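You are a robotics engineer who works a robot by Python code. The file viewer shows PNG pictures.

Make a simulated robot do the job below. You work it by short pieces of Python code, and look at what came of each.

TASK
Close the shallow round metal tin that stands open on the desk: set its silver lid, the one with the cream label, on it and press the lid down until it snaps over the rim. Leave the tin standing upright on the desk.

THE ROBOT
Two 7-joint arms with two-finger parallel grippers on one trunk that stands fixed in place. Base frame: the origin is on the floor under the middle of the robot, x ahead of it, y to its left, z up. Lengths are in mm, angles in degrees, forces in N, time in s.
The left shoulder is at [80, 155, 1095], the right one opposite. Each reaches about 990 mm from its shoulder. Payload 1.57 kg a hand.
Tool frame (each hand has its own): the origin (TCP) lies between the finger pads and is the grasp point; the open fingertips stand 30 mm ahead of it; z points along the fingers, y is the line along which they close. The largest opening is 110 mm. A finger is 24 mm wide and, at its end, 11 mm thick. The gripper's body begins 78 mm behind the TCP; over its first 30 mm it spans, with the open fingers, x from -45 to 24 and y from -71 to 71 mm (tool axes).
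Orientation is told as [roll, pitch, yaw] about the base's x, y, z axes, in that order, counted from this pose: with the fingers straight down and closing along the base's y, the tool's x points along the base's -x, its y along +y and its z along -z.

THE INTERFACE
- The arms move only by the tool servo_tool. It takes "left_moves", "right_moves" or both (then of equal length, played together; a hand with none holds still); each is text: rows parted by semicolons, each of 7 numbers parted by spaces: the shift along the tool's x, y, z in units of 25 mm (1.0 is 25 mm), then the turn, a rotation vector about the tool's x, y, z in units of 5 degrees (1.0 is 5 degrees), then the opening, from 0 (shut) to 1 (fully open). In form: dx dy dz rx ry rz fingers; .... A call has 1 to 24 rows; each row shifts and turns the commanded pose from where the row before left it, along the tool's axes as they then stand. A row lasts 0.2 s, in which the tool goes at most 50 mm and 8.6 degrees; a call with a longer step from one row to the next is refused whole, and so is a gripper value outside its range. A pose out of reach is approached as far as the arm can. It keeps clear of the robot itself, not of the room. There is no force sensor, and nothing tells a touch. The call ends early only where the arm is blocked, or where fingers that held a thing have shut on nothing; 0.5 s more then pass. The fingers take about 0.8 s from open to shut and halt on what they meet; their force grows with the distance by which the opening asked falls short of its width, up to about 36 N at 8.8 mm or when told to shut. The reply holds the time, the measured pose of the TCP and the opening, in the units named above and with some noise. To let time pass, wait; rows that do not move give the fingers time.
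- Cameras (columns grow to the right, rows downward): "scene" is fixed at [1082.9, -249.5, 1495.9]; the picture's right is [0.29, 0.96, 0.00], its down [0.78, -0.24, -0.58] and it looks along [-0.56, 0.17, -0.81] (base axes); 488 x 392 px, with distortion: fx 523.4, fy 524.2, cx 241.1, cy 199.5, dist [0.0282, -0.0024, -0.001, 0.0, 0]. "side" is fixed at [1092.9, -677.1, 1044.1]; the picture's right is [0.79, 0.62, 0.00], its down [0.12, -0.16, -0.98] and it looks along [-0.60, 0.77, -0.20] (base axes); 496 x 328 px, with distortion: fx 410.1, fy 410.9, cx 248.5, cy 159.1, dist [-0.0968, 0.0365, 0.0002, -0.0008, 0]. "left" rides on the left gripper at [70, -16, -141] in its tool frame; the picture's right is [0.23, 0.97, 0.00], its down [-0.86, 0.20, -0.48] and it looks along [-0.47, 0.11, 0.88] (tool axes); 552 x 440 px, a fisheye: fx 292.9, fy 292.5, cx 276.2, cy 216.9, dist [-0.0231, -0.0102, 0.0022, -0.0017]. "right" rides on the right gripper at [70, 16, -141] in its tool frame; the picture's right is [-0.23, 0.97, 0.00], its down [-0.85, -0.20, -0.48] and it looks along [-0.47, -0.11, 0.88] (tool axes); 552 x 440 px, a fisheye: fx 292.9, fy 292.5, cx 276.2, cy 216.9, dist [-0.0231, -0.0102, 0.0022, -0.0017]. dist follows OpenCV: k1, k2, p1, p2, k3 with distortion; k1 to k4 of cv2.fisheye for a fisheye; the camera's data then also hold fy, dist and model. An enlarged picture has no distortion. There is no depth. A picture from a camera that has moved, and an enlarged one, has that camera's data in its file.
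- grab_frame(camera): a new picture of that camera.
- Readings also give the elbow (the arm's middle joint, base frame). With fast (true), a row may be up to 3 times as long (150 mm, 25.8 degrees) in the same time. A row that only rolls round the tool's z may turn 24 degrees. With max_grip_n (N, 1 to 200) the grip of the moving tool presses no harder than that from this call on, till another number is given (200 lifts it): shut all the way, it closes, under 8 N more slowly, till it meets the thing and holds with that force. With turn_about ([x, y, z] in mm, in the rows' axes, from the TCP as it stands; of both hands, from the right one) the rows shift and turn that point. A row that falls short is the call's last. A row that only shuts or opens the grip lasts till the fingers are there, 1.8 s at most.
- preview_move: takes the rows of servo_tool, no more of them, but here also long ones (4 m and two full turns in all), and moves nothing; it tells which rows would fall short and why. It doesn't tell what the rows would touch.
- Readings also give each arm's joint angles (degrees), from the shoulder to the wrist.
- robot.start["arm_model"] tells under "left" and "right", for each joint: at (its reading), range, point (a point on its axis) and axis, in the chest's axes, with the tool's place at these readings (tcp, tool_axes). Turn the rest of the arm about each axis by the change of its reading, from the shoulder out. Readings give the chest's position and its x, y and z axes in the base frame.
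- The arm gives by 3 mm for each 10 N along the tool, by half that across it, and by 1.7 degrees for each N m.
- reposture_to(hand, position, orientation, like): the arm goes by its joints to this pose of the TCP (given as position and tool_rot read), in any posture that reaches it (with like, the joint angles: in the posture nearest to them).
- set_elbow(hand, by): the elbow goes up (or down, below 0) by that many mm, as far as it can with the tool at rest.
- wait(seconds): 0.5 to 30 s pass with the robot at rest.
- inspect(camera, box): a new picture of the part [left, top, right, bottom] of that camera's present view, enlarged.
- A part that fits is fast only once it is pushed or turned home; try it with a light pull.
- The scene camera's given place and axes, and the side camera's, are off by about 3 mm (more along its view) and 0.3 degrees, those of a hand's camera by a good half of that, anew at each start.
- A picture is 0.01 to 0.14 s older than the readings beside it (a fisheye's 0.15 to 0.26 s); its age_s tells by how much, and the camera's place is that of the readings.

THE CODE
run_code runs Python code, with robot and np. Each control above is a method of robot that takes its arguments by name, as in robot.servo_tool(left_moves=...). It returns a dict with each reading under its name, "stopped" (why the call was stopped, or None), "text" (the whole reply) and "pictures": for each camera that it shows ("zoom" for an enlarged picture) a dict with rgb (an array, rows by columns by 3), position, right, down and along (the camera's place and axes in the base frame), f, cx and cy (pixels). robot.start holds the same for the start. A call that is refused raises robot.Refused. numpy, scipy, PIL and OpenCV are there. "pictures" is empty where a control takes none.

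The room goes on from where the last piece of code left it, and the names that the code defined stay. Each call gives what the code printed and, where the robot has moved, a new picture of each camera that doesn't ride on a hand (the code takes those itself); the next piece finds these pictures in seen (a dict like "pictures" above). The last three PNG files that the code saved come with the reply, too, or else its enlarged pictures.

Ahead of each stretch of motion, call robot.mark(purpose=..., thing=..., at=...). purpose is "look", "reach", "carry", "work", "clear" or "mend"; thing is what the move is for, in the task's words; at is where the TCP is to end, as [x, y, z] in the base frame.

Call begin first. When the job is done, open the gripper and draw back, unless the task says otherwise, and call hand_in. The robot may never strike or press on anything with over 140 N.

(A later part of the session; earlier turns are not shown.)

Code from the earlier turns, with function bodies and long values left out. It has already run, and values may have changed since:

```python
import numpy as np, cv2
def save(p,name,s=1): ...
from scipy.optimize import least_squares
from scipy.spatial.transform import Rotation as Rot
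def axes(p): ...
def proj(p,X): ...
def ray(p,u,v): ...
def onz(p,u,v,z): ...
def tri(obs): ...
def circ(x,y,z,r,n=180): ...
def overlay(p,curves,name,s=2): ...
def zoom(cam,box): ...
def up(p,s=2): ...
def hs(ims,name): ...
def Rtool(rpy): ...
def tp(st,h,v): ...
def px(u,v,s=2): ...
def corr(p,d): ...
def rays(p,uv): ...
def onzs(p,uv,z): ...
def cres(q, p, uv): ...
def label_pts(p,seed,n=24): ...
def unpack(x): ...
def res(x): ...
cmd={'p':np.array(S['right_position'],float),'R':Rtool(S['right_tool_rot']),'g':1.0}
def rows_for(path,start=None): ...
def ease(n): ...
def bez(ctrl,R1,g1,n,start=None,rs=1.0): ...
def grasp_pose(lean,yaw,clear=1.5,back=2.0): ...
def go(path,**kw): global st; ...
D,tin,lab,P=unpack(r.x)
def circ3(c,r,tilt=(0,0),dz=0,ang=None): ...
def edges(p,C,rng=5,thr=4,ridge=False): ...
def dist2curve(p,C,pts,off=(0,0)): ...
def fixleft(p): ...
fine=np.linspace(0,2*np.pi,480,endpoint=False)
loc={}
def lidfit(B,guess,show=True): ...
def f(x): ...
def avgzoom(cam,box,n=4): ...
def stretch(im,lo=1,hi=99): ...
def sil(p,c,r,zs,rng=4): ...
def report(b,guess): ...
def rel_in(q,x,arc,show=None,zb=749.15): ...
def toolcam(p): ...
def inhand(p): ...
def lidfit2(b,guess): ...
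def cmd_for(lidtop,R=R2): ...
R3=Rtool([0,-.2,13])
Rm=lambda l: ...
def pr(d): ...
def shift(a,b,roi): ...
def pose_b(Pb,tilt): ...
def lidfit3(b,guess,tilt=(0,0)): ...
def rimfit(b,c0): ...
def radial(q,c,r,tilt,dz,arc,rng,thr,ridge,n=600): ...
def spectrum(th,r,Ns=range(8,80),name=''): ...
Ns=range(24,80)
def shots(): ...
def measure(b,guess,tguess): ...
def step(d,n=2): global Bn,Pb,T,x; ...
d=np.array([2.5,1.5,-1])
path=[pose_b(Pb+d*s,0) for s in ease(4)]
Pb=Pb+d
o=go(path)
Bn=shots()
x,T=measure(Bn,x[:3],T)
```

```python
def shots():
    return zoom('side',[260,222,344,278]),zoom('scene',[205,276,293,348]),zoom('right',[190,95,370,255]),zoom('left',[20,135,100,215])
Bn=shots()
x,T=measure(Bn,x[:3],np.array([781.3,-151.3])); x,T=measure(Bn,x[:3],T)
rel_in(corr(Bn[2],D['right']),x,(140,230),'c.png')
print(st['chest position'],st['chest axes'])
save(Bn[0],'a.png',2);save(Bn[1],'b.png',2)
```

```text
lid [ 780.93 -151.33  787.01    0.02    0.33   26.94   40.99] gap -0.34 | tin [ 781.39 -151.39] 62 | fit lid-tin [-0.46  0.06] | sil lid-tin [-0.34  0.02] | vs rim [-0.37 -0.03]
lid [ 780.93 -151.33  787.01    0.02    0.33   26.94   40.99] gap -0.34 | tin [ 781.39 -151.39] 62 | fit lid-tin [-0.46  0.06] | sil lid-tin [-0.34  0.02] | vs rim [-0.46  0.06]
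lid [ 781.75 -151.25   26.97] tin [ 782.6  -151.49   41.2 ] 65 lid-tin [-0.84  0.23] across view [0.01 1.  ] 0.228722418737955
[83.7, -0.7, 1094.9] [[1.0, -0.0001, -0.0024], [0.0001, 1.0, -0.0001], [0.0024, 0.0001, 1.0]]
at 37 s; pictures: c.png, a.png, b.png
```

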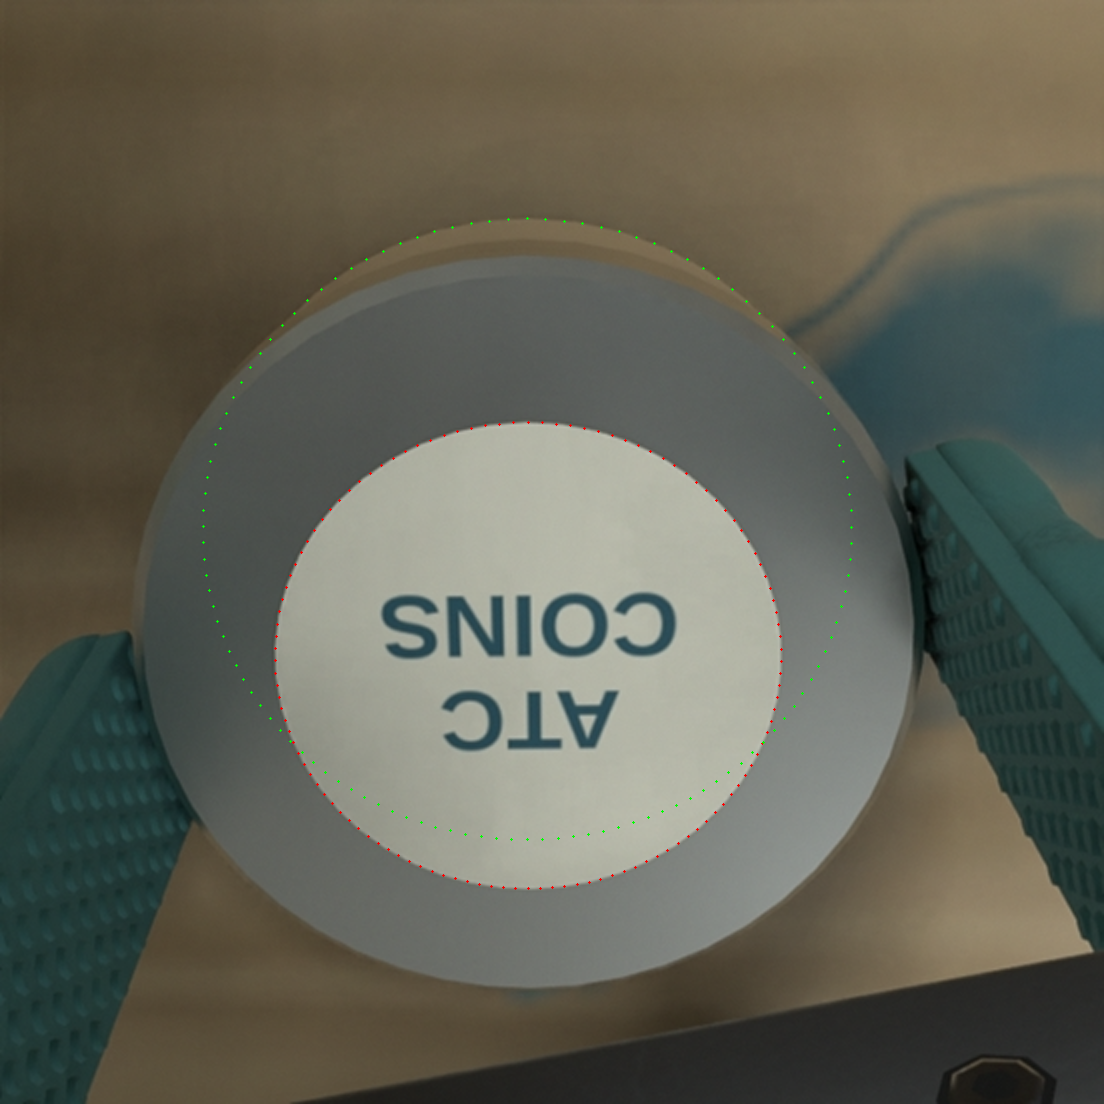

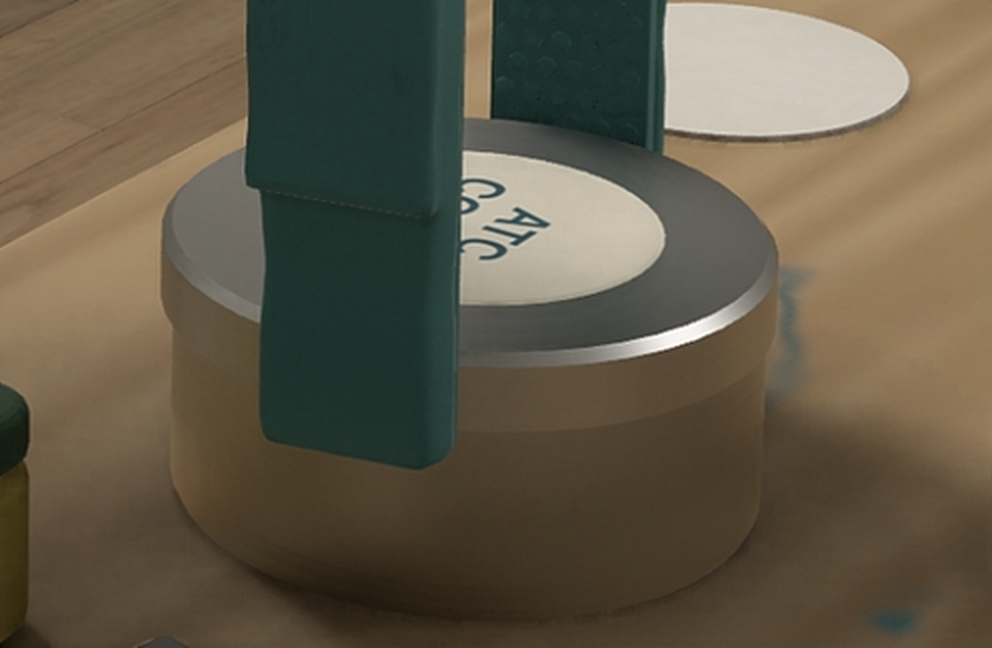

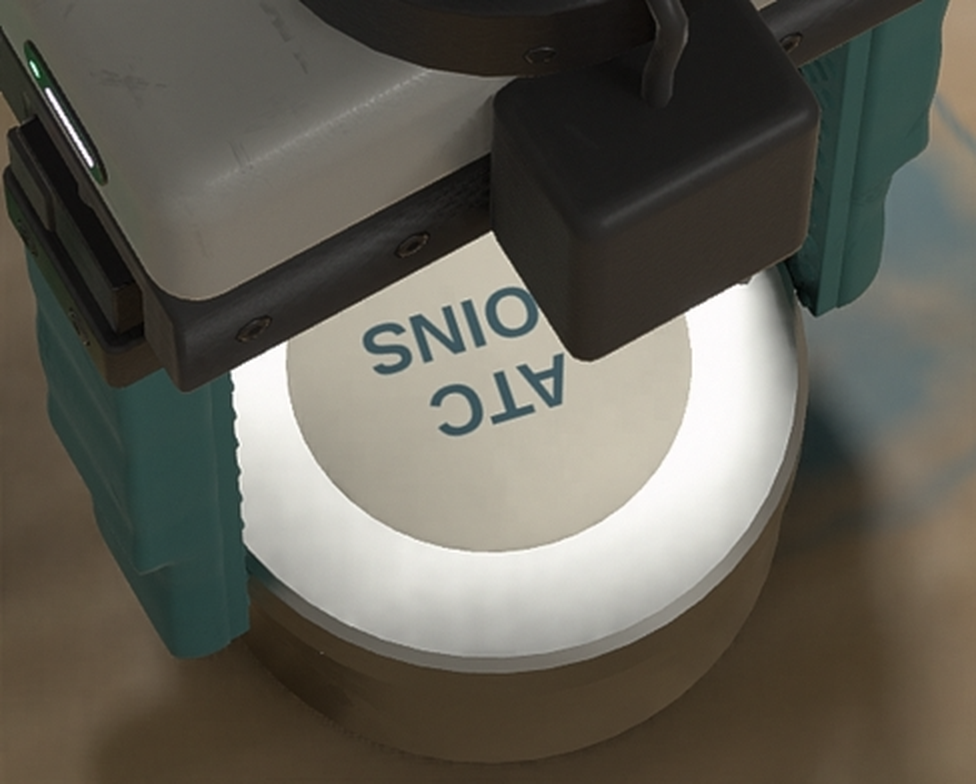

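```python
p_c=cmd['p'].copy(); Rc=cmd['R'].copy()
p_f=np.array([782.6,-152.2,805.0]); p_t=np.array([781.6,-152.4,819.0])
robot.mark(purpose='reach',thing='top of the silver lid, to press it down',at=[781.0,-152.4,820.5])
path=[(p_c+(p_f-p_c)*s,Rc,.66) for s in (.2,.55,.85)]+[(p_f,Rc,.88),(p_f,Rc,.88),(p_f+[0,0,.3],Rc,.88),(p_f+[0,0,3],Rc,.88),(p_f+[-.2,0,10],Rc,.88),(p_f+[-.5,0,15.5],R3,.88),(p_t+[0,0,3],R3,.88),
  (p_t+[0,0,2.6],R3,.5),(p_t+[0,0,2],R3,.14),(p_t+[0,0,1.2],R3,.14),(p_t+[0,0,.5],R3,.14),(p_t,R3,.14)]
o=go(path); Bn=shots()
x,T=measure(Bn,[780.6,-151.5,787.4],T); x,T=measure(Bn,x[:3],T)
save(Bn[0],'a.png',2);save(Bn[1],'b.png',2);save(Bn[2],'c.png',1.5)
```

```text
stopped None t 41.6 cmd [ 781.6 -152.4  819. ] pos [781.4, -152.1, 821.6] [0.0, -0.3, 13.0] open 15.6 [0.0, 67.4, -0.4, 53.0, -10.0, 59.5, -8.2] [457.1, -174.5, 1207.5]
lid [ 782.31 -150.74  787.36    0.1     0.24   26.95   40.99] gap 0.01 | tin [ 782.6  -150.74] 68 | fit lid-tin [-0.29 -0.  ] | sil lid-tin [-0.14 -0.05] | vs rim [0.93 0.65]
lid [ 782.31 -150.74  787.36    0.1     0.25   26.95   41.  ] gap 0.01 | tin [ 782.6  -150.74] 67 | fit lid-tin [-0.29 -0.  ] | sil lid-tin [-0.14 -0.05] | vs rim [-0.29  0.  ]
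at 42 s; pictures: scene, side, a.png, b.png, c.png
```

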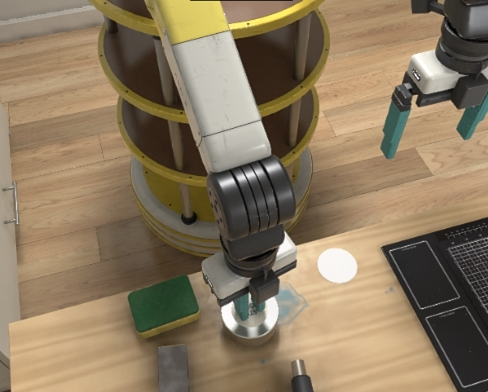

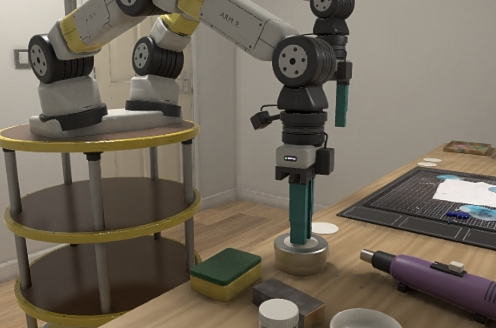

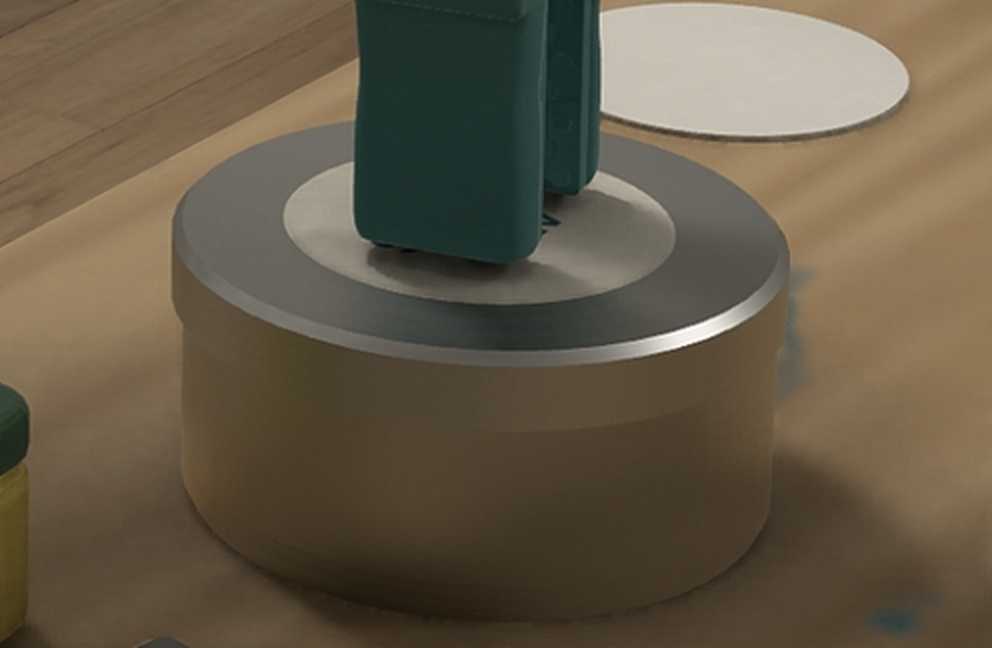

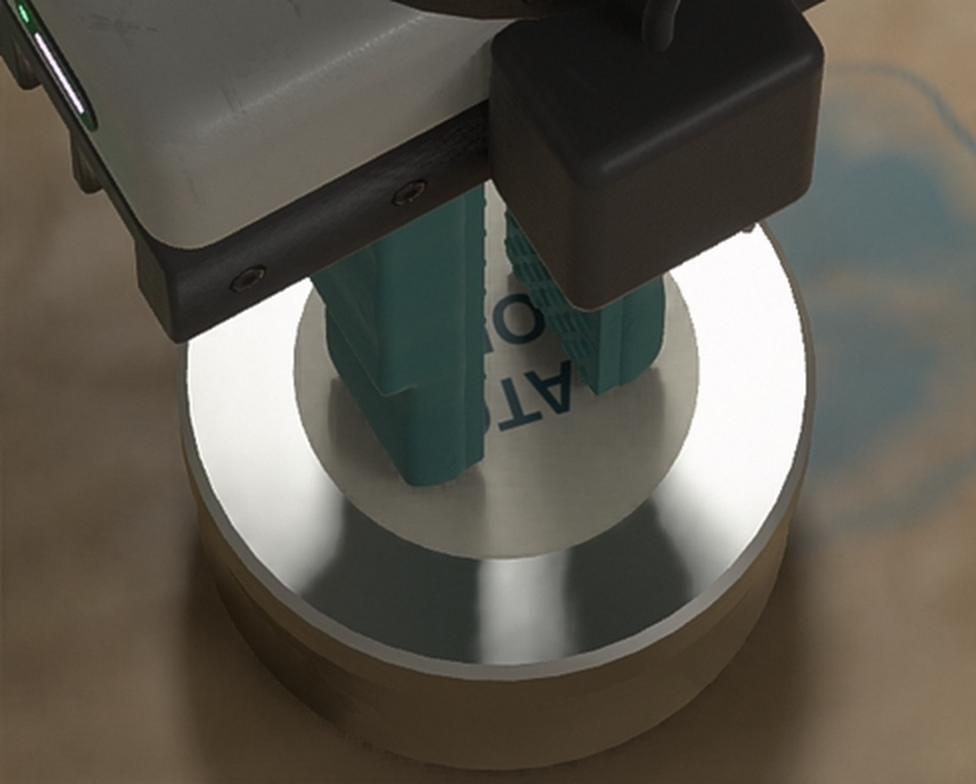

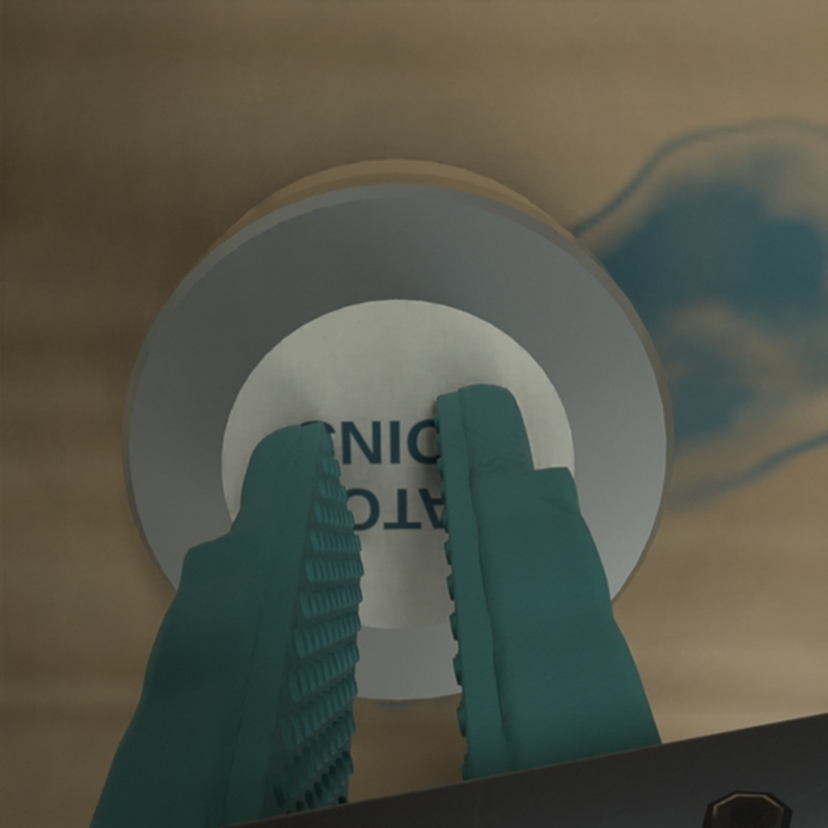

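```python
def pr(d): return p_t+[.6*min(1,d/3)-.21*max(0,d-3.3),.3*min(1,d/3),-d]
robot.mark(purpose='work',thing='press the silver lid down until it snaps over the rim',at=[782.0,-152.0,809.0])
o=go([(pr(d),R3,.14) for d in (2,4.5,8,12,16,20,24,28,31.5,34,35)])
Bn=shots(); save(Bn[0],'a.png',2);save(Bn[1],'b.png',2)
print(o['chest position'],o['chest axes'])
x,T=measure(Bn,[782.3,-150.7,o['right_position'][2]-31],T); x,T=measure(Bn,x[:3],T)
```

```text
stopped None t 44.0 cmd [ 775.54 -152.1   784.  ] pos [783.1, -151.9, 817.8] [-0.6, -1.2, 13.1] open 15.6 [-0.2, 67.9, -0.7, 53.3, -10.3, 57.9, -7.8] [454.8, -174.7, 1204.5]
[81.9, 0.7, 1094.9] [[1.0, 0.0001, -0.0009], [-0.0001, 1.0, -0.0007], [0.0009, 0.0007, 1.0]]
lid [ 782.52 -150.36  786.44   -0.65   -0.78   26.95   41.  ] gap -0.91 | tin [ 783.22 -150.69] 68 | fit lid-tin [-0.7   0.33] | sil lid-tin [-0.53  0.28] | vs rim [-0.08  0.37]
lid [ 782.52 -150.36  786.44   -0.65   -0.78   26.96   41.  ] gap -0.91 | tin [ 783.22 -150.7 ] 68 | fit lid-tin [-0.7   0.34] | sil lid-tin [-0.54  0.29] | vs rim [-0.7   0.33]
at 44 s; pictures: scene, side, a.png, b.png
```

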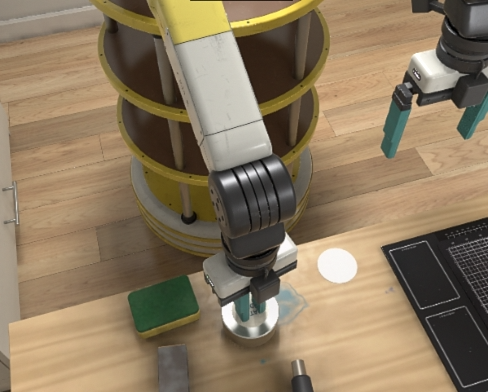

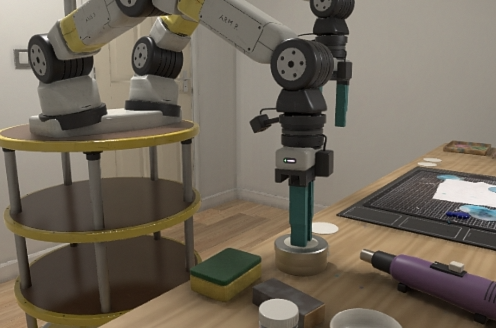

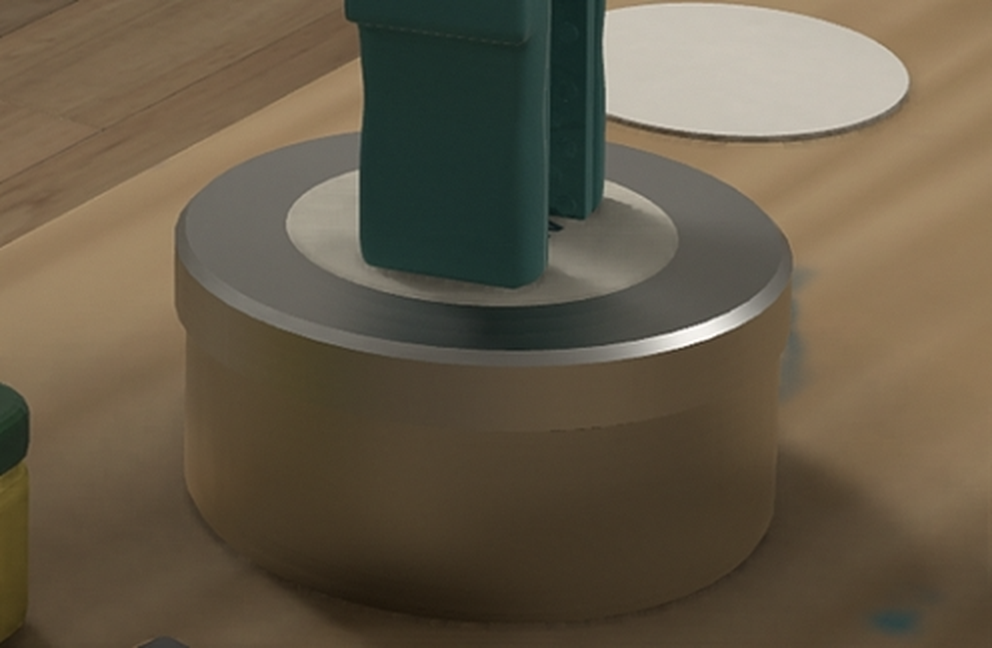

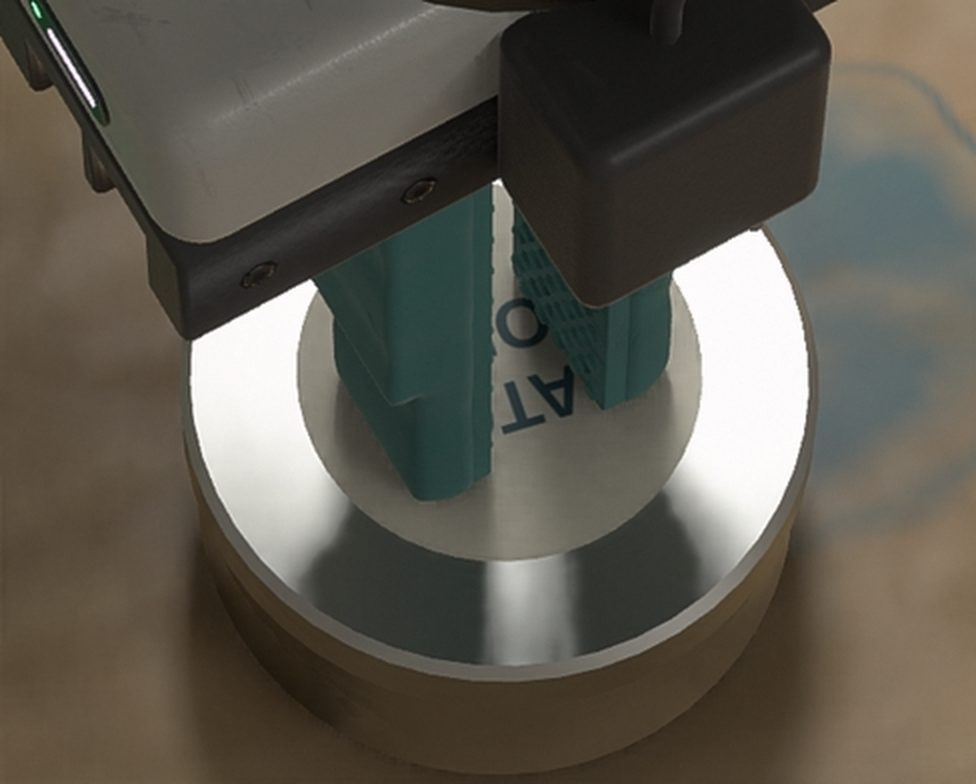

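```python
tip0=cmd['p']+30*R3[:,2]
def rock(rx,ry,d=(0,0,0),g=.14):
    R=Rot.from_rotvec(np.radians([rx,ry,0])).as_matrix()@R3
    return tip0+d-30*R[:,2],R,g
o=go([rock(-1.5*s,-2*s) for s in (.25,.65,1)])
Bn=shots(); save(Bn[0],'a.png',2);save(Bn[1],'b.png',2);save(Bn[3],'c.png',1.5)
print(o['chest position'],o['chest axes'])
tc=np.r_[T,776.65]
x=lidfit3(Bn,[782.3,-150.4,o['right_position'][2]-31.3],(-2,-2.6)); x=lidfit3(Bn,x[:3],x[3:5])
```

```text
stopped None t 45.1 cmd [ 774.5  -151.31  783.97] pos [780.7, -149.2, 816.3] [-3.4, -2.7, 13.0] open 15.6 [-2.0, 66.2, -2.5, 57.6, -11.7, 53.4, -5.5] [455.4, -163.4, 1217.3]
[81.9, 0.8, 1094.9] [[1.0, 0.0, -0.0009], [0.0, 1.0, -0.0008], [0.0009, 0.0008, 1.0]]
lid top [ 782.23 -149.52  785.52   -3.96   -3.15] bottom centre [ 782.82 -150.26  774.86] rel tc [-0.4   0.44 -1.79] tin side shift [ 0.09 41.15]
lid top [ 782.23 -149.52  785.52   -3.97   -3.15] bottom centre [ 782.82 -150.26  774.86] rel tc [-0.4   0.44 -1.79] tin side shift [ 0.09 41.15]
at 45 s; pictures: scene, side, a.png, b.png, c.png
```

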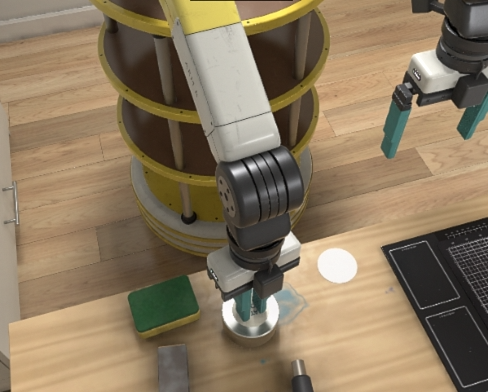

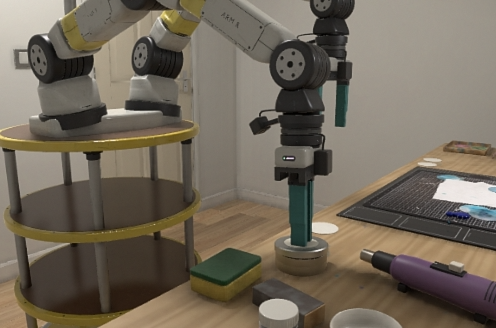

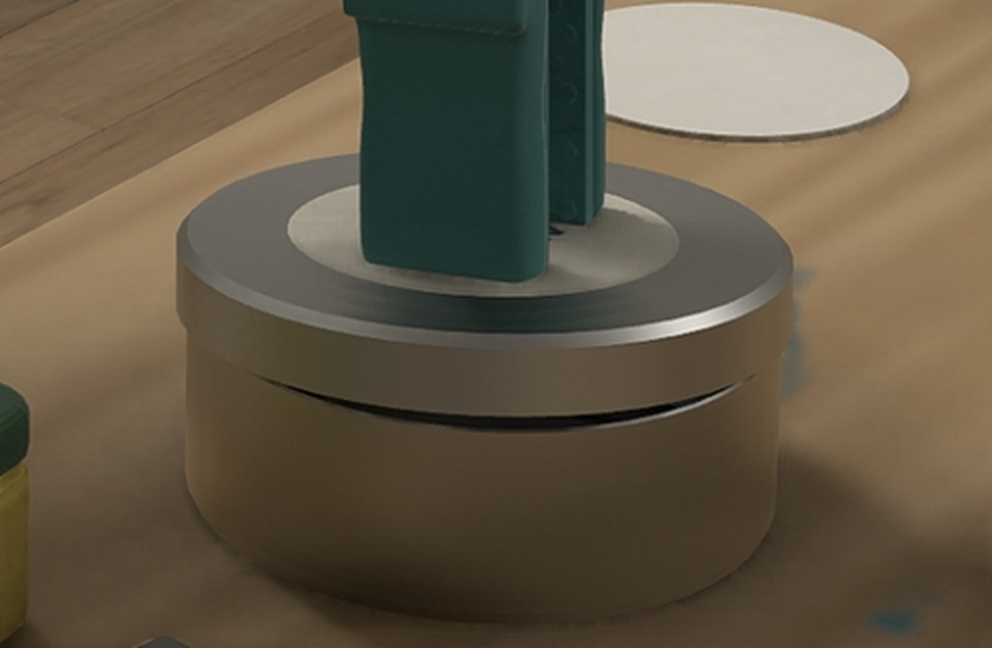

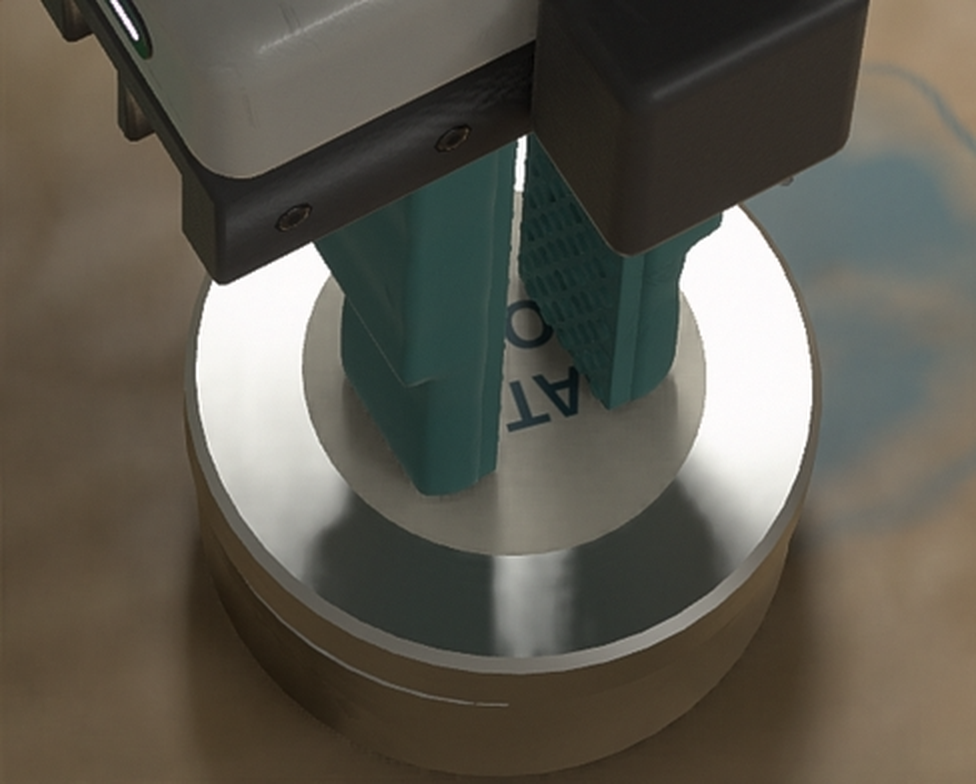

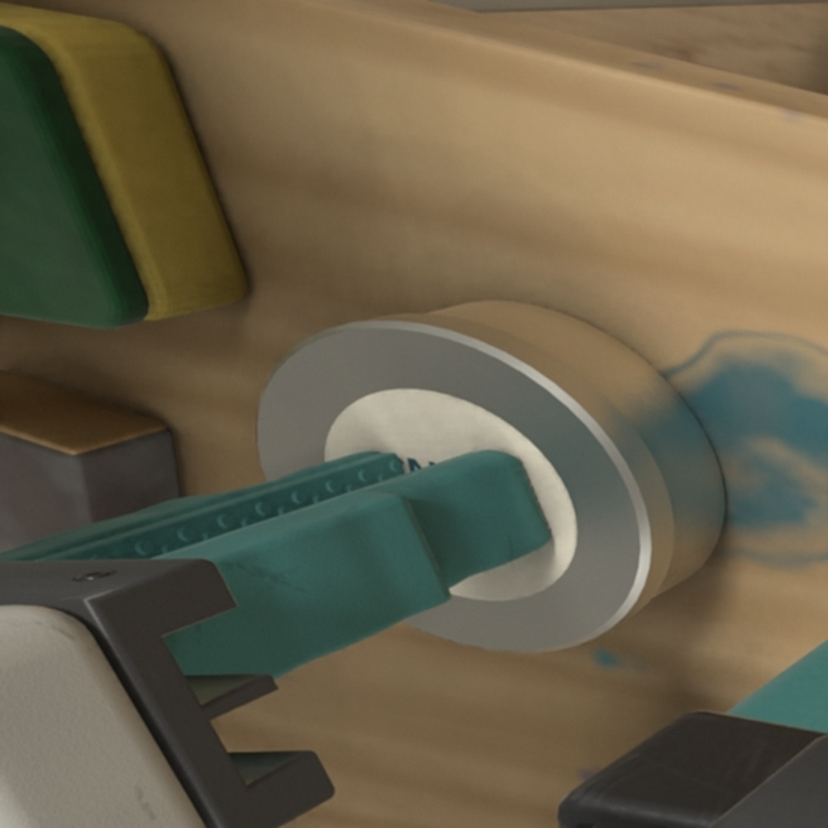

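```python
o=go([rock(-1.5+4*s,-2+4.2*s) for s in ease(6)])
Bn=shots(); save(Bn[0],'a.png',2);save(Bn[1],'b.png',2);save(Bn[3],'c.png',1.5)
print(o['chest position'],o['chest axes'])
x=lidfit3(Bn,[782.6,-150.2,o['right_position'][2]-31.1],o['right_tool_rot'][:2]); x=lidfit3(Bn,x[:3],x[3:5])
```

```text
stopped None t 46.4 cmd [ 776.69 -153.41  783.95] pos [784.2, -151.7, 816.7] [1.3, -0.2, 12.8] open 15.1 [0.8, 69.4, 0.3, 49.8, -9.4, 61.0, -9.0] [462.1, -174.6, 1196.2]
[81.7, 0.8, 1094.9] [[1.0, 0.0, -0.0007], [0.0, 1.0, -0.0007], [0.0007, 0.0007, 1.0]]
lid top [ 783.12 -149.34  784.56   -5.25   -2.13] bottom centre [ 783.52 -150.32  773.91] rel tc [ 0.3   0.38 -2.74] tin side shift [ 0.39 41.17]
lid top [ 783.12 -149.34  784.56   -5.25   -2.13] bottom centre [ 783.52 -150.32  773.91] rel tc [ 0.3   0.38 -2.74] tin side shift [ 0.39 41.17]
at 46 s; pictures: scene, side, a.png, b.png, c.png
```

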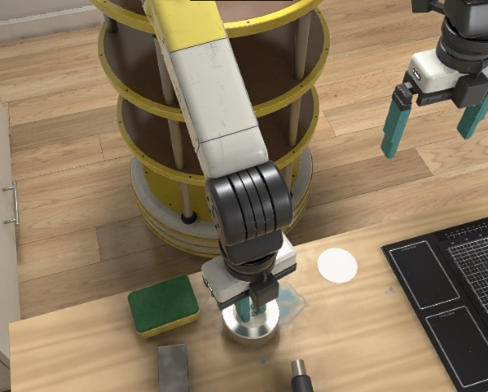

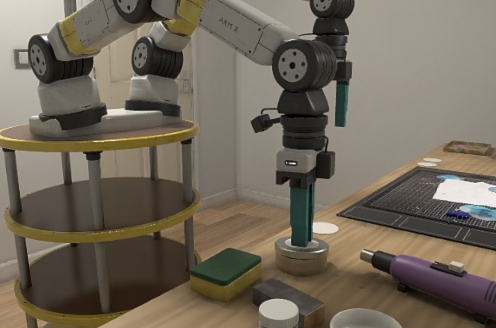

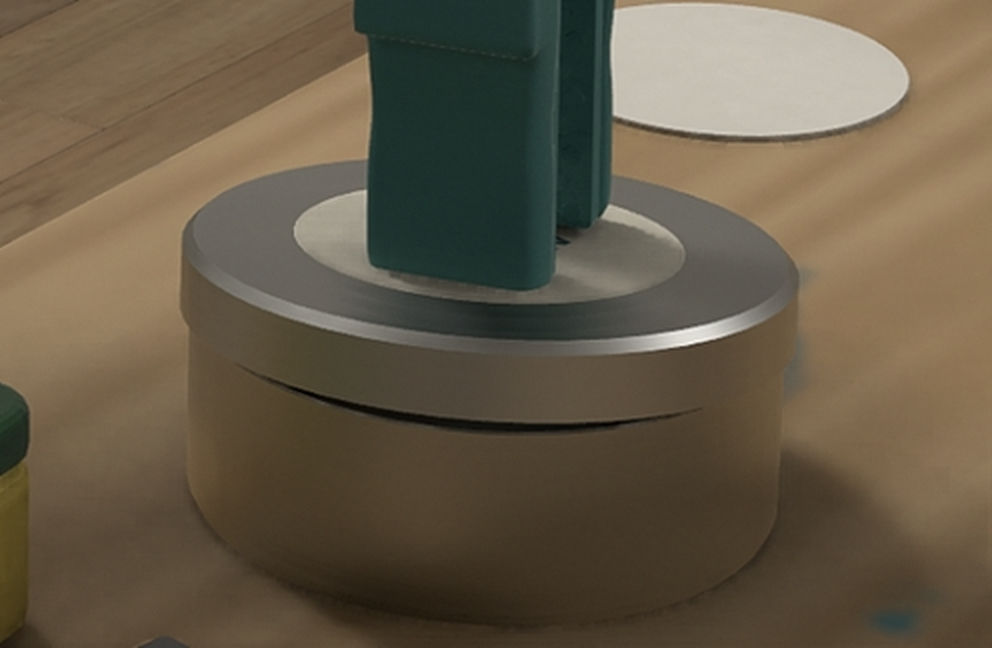

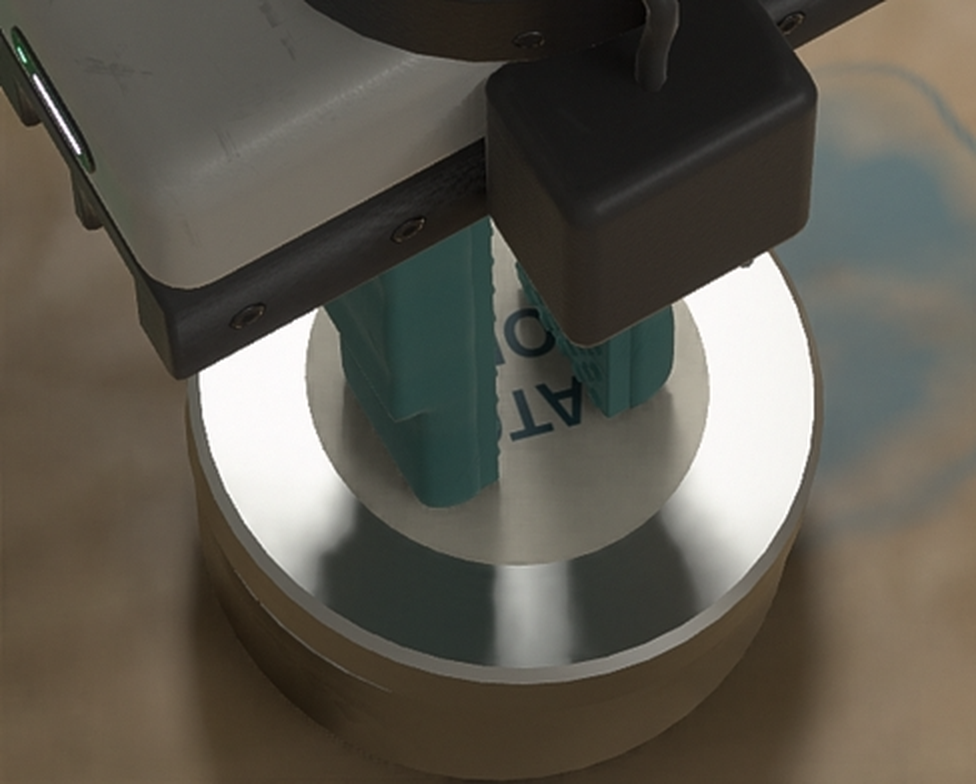

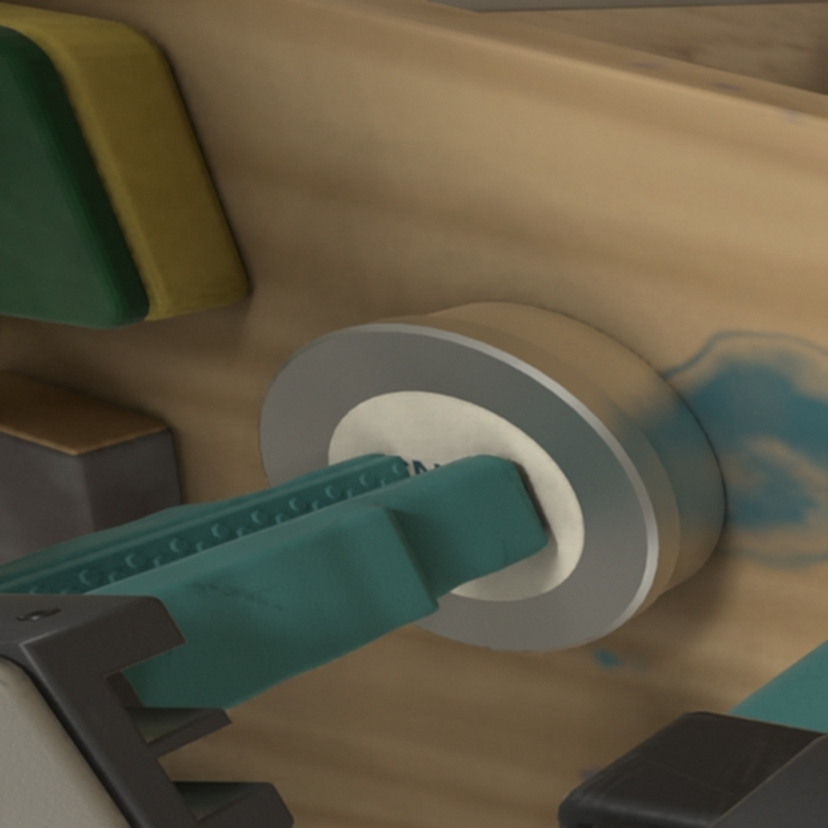

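```python
p_t=np.array([783.3,-152.0,819.8])
robot.mark(purpose='work',thing='press the raised edge of the silver lid over the rim',at=[783.3,-152.0,811.0])
o=go(bez([p_t+[0,0,-4],p_t],R3,.14,6)+[(p_t,R3,.44)])
Bn=shots(); save(Bn[0],'a.png',2);save(Bn[1],'b.png',2);save(Bn[3],'c.png',1.5)
x=lidfit3(Bn,x[:3]+[0,0,.5],x[3:5]); x=lidfit3(Bn,x[:3],x[3:5])
```

```text
stopped None t 48.2 cmd [ 783.3 -152.   819.8] pos [784.3, -151.3, 820.3] [0.0, -0.3, 12.8] open 48.5 [0.0, 67.8, -0.4, 52.1, -10.0, 59.8, -8.0] [458.6, -173.3, 1208.1]
lid top [ 784.87 -153.31  785.63   -2.77   -2.61] bottom centre [ 785.36 -153.82  774.95] rel tc [ 2.14 -3.13 -1.7 ] tin side shift [-0.74 41.66]
lid top [ 785.49 -154.72  786.32   -2.97   -2.57] bottom centre [ 785.97 -155.27  775.64] rel tc [ 2.76 -4.57 -1.01] tin side shift [-0.74 41.66]
at 48 s; pictures: scene, side, a.png, b.png, c.png
```

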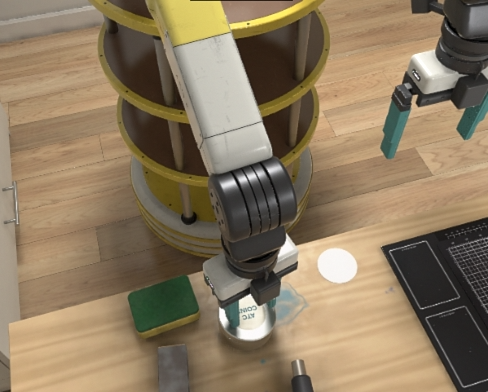

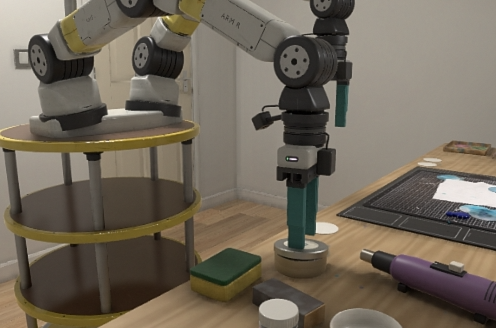

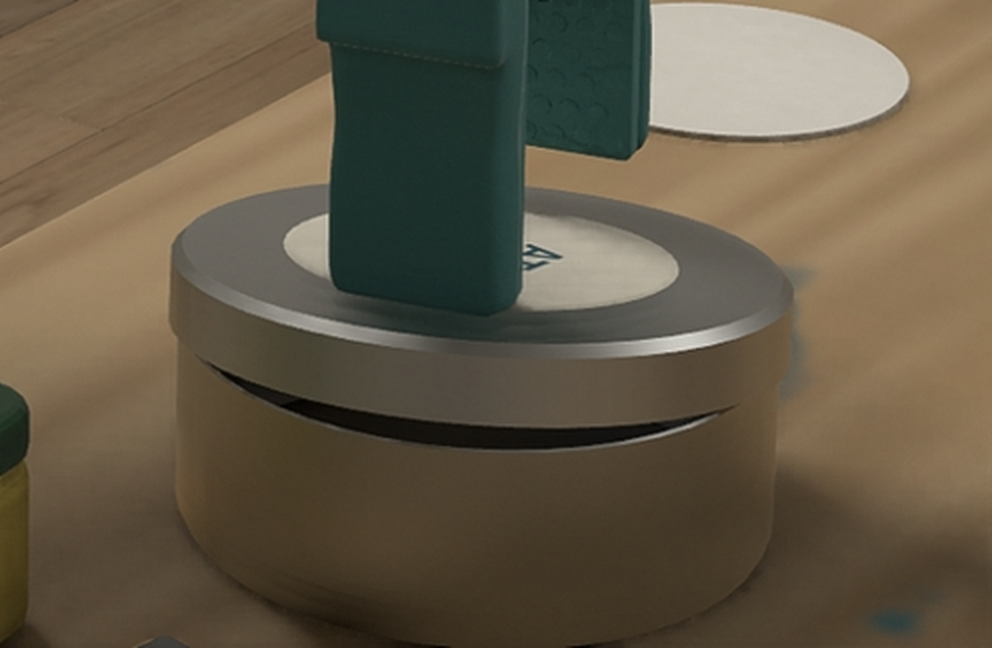

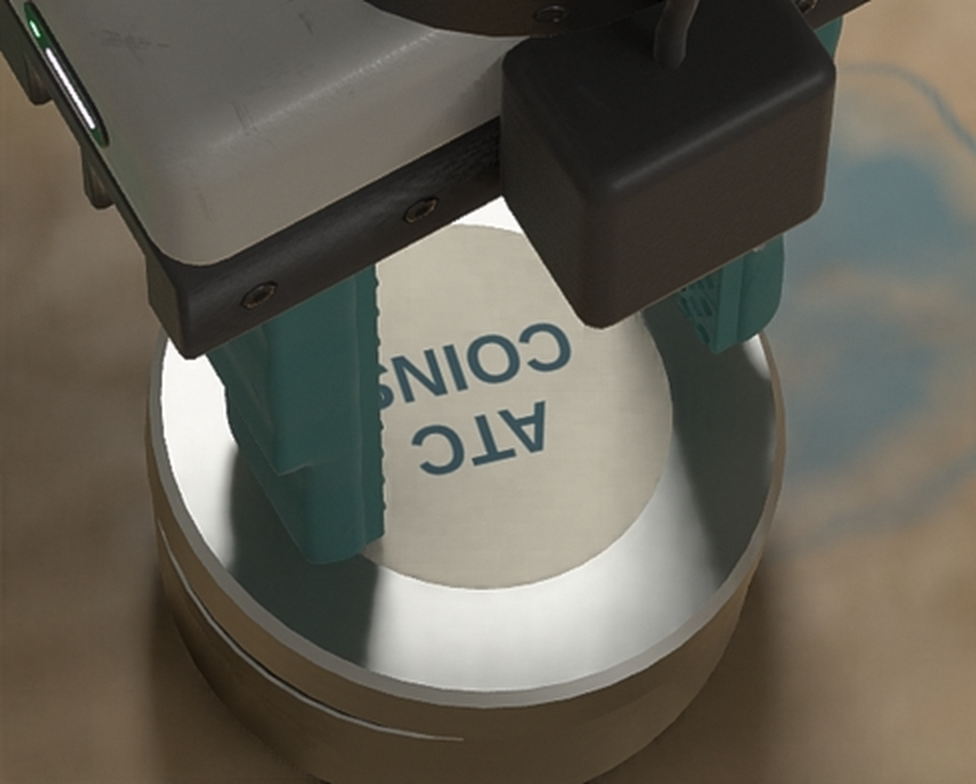

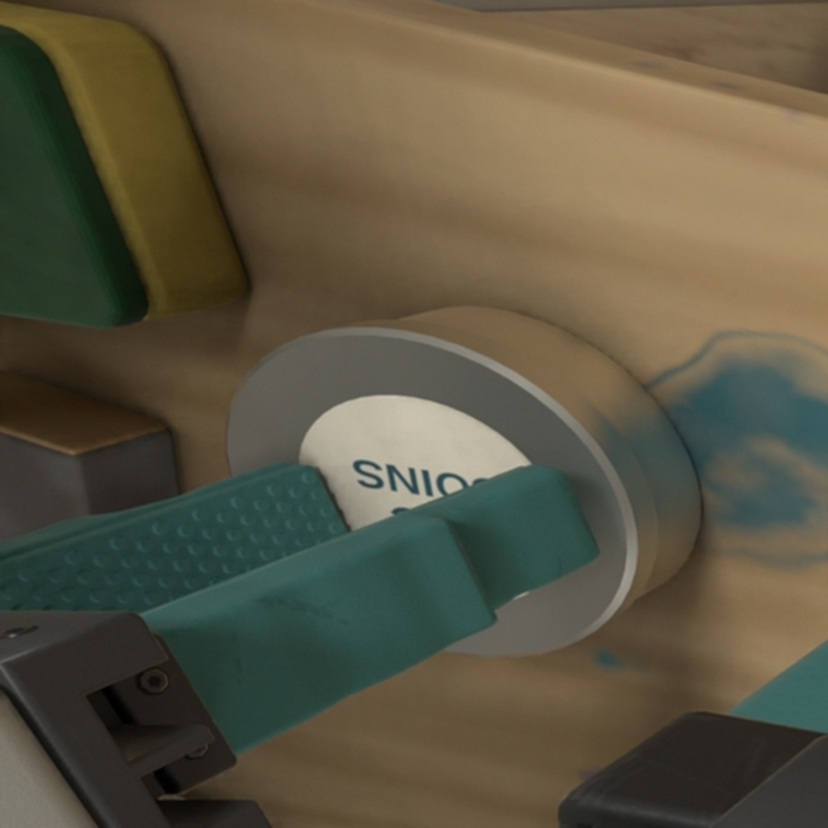

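```python
def shots():
    return zoom('side',[258,224,346,282]),zoom('scene',[200,278,296,356]),zoom('right',[190,95,370,255]),zoom('left',[20,135,100,215])
Bn=shots()
x=lidfit3(Bn,[785.9,-155.3,786.2],(-6,-2))
for _ in range(2): x=lidfit3(Bn,x[:3],x[3:5])
def tinfit(b,g):
    V=[corr(b[0],loc['side']),corr(b[1],loc['scene'])]
    t=np.r_[g[:2],749.15]; a=np.radians(np.linspace(-80,45,70))
    for rng in (7,5,3):
        E2=edges(V[1],circ3(t-[.7,0,0],41,ang=a),rng,.6)[1:-1]
        t[:2]=least_squares(lambda c:dist2curve(V[1],circ3([c[0]-.7,c[1],749.15],41.05,ang=fine),E2),t[:2],loss='soft_l1',f_scale=.3).x
    s_,n1=sil(V[0],t,41,np.arange(756,762,1.)); d=t[:2]-V[1]['position'][:2]; d/=np.linalg.norm(d)
    T=t[:2]+np.linalg.solve(np.array([n1,[d[1],-d[0]]]),[s_[0],0]); print('tin',T,t[:2],len(E2),s_); return T
T=tinfit(Bn,circ3(x,1,x[3:5],-10.7).mean(0)); print(circ3(x,1,x[3:5],-10.7).mean(0)[:2]-T)
def show(b):
    cv=[circ3(x,27.05,x[3:5]),circ3(x,42.6,x[3:5],-10.7),circ3([*T,776.65],40.6),circ3([*T,749.15],41)]
    overlay(corr(b[0],loc['side']),cv,'a.png');overlay(corr(b[1],loc['scene']),cv,'b.png')
show(Bn)
spectrum(*radial(corr(Bn[0],loc['side']),[*T,776.65],40.63,(0,0),0,(-105,-25),2.5,3,True,400),Ns,'tin now side')
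spectrum(*radial(corr(Bn[1],loc['scene']),x,41.07,x[3:5],-.2,(-70,80),3,3,False,600),Ns,'lid now scene')
```

```text
lid top [ 785.29 -155.18  785.05   -7.48   -3.25] bottom centre [ 785.89 -156.58  774.46] rel tc [ 2.68 -5.88 -2.19] tin side shift [-0.7  41.66]
lid top [ 785.29 -155.17  785.04   -7.54   -3.26] bottom centre [ 785.9  -156.57  774.45] rel tc [ 2.68 -5.87 -2.2 ] tin side shift [-0.7  41.66]
lid top [ 785.29 -155.17  785.04   -7.54   -3.25] bottom centre [ 785.9  -156.57  774.45] rel tc [ 2.68 -5.88 -2.2 ] tin side shift [-0.7  41.66]
tin [ 786.43 -157.49] [ 786.49 -157.5 ] 68 [-0.04 41.16]
[-0.54  0.91]
tin now side 392 rms 0.084 [(0.028, 49, -3.16), (0.028, 48, -1.94), (0.028, 33, -3.32), (0.028, 32, -1.56)] N48 [(0.028, 48, -1.94)]
lid now scene 552 rms 0.037 [(0.033, 48, -0.33), (0.027, 47, -0.32), (0.023, 49, -0.4), (0.011, 46, -0.32)] N48 [(0.033, 48, -0.33)]
at 48 s; pictures: a.png, b.png
```

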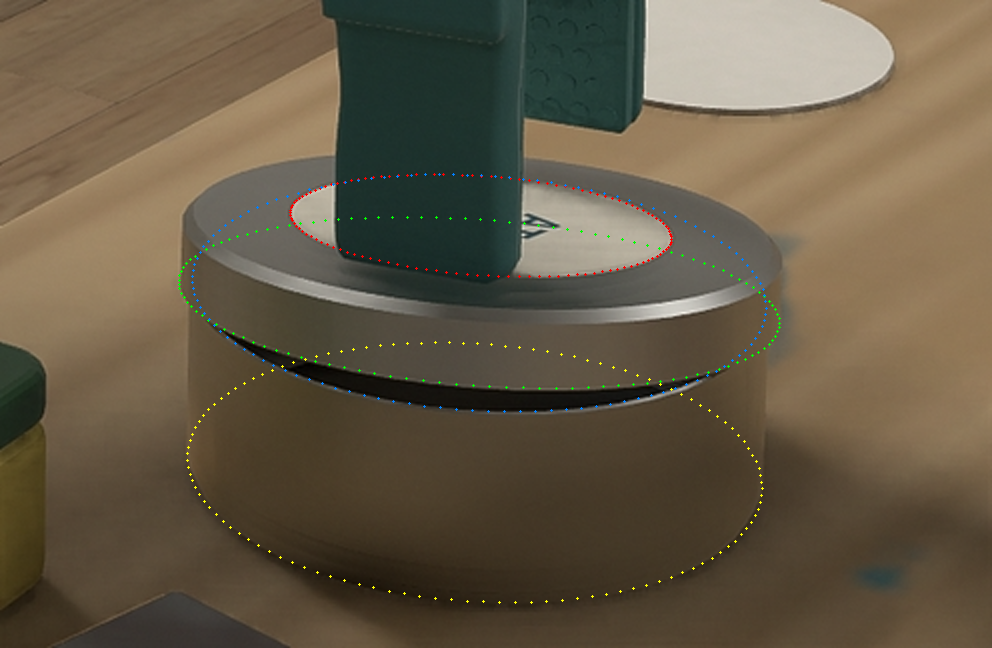

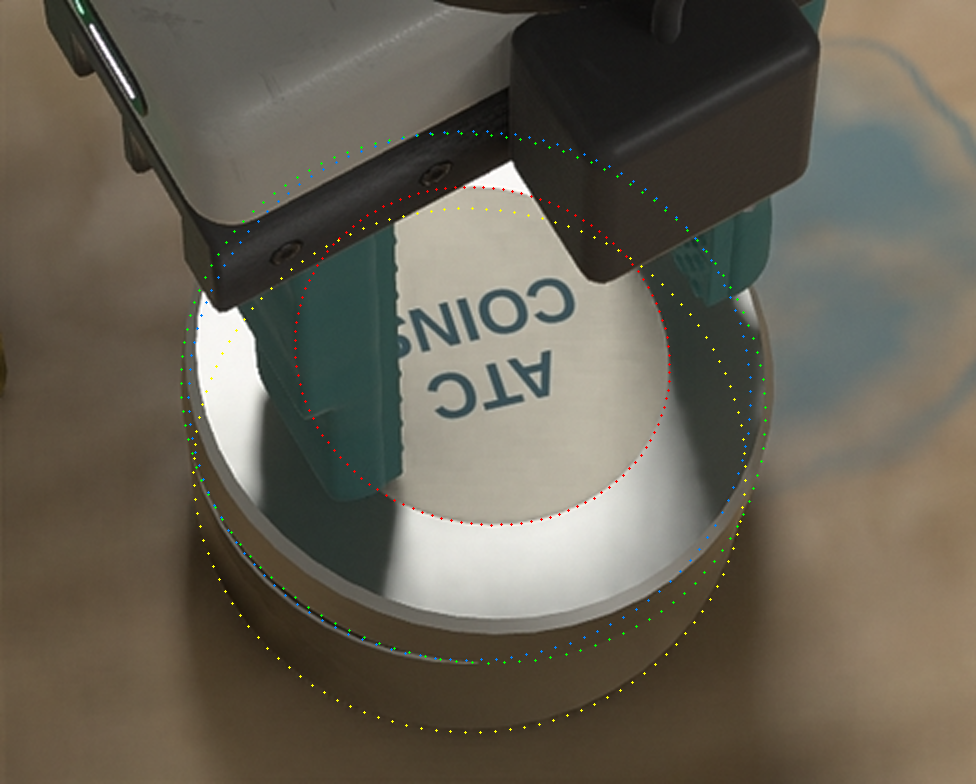

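```python
tv=np.array([-.918,-.396])
tip0=np.array([T[0]+.2,T[1]-1.3,784.9])
def zp(d,t,g=.44): return rock(*(tv*t),np.array([-.22*max(d,0),0,-d]),g)
robot.mark(purpose='work',thing='press the raised edge of the silver lid over the rim',at=[786.5,-158.5,809.0])
p0=cmd['p']+30*R3[:,2]
path=[rock(*(tv*1.8),(p0-tip0)*[.7,.7,0]+[0,0,5.8],.44),zp(-5,3.5),zp(-2,3.5),zp(1.5,3.5),zp(6,3.2),zp(11,2.8),zp(16,2.2),zp(21,1.5),zp(26,.7),zp(30,0),zp(32,-.7),zp(33,-1.2)]
o=go(path)
Bn=shots(); print(o['chest position'],o['chest axes']); tc=np.r_[T,776.65]
x=lidfit3(Bn,[T[0]-.5,T[1]+1,o['right_position'][2]-31],o['right_tool_rot'][:2])
for _ in range(2): x=lidfit3(Bn,x[:3],x[3:5])
save(Bn[0],'a.png',2);save(Bn[1],'b.png',2);save(Bn[3],'c.png',1.5)
```

```text
stopped None t 50.9 cmd [ 779.52 -159.39  781.89] pos [786.7, -159.4, 816.3] [-1.1, -0.8, 12.9] open 48.8 [0.2, 69.2, -1.0, 50.4, -10.6, 59.7, -8.2] [458.2, -172.1, 1199.8]
[80.6, 1.2, 1094.5] [[1.0, 0.0001, -0.0007], [-0.0001, 1.0, -0.0008], [0.0007, 0.0008, 1.0]]
lid top [ 785.74 -156.11  785.75   -1.4    -0.65] bottom centre [ 785.86 -156.37  775.06] rel tc [-0.57  1.11 -1.59] tin side shift [ 0.   41.16]
lid top [ 785.73 -156.09  785.74   -1.39   -0.64] bottom centre [ 785.85 -156.35  775.05] rel tc [-0.58  1.14 -1.6 ] tin side shift [ 0.   41.16]
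lid top [ 785.73 -156.09  785.74   -1.38   -0.64] bottom centre [ 785.85 -156.34  775.05] rel tc [-0.58  1.14 -1.6 ] tin side shift [ 0.   41.16]
at 51 s; pictures: scene, side, a.png, b.png, c.png
```

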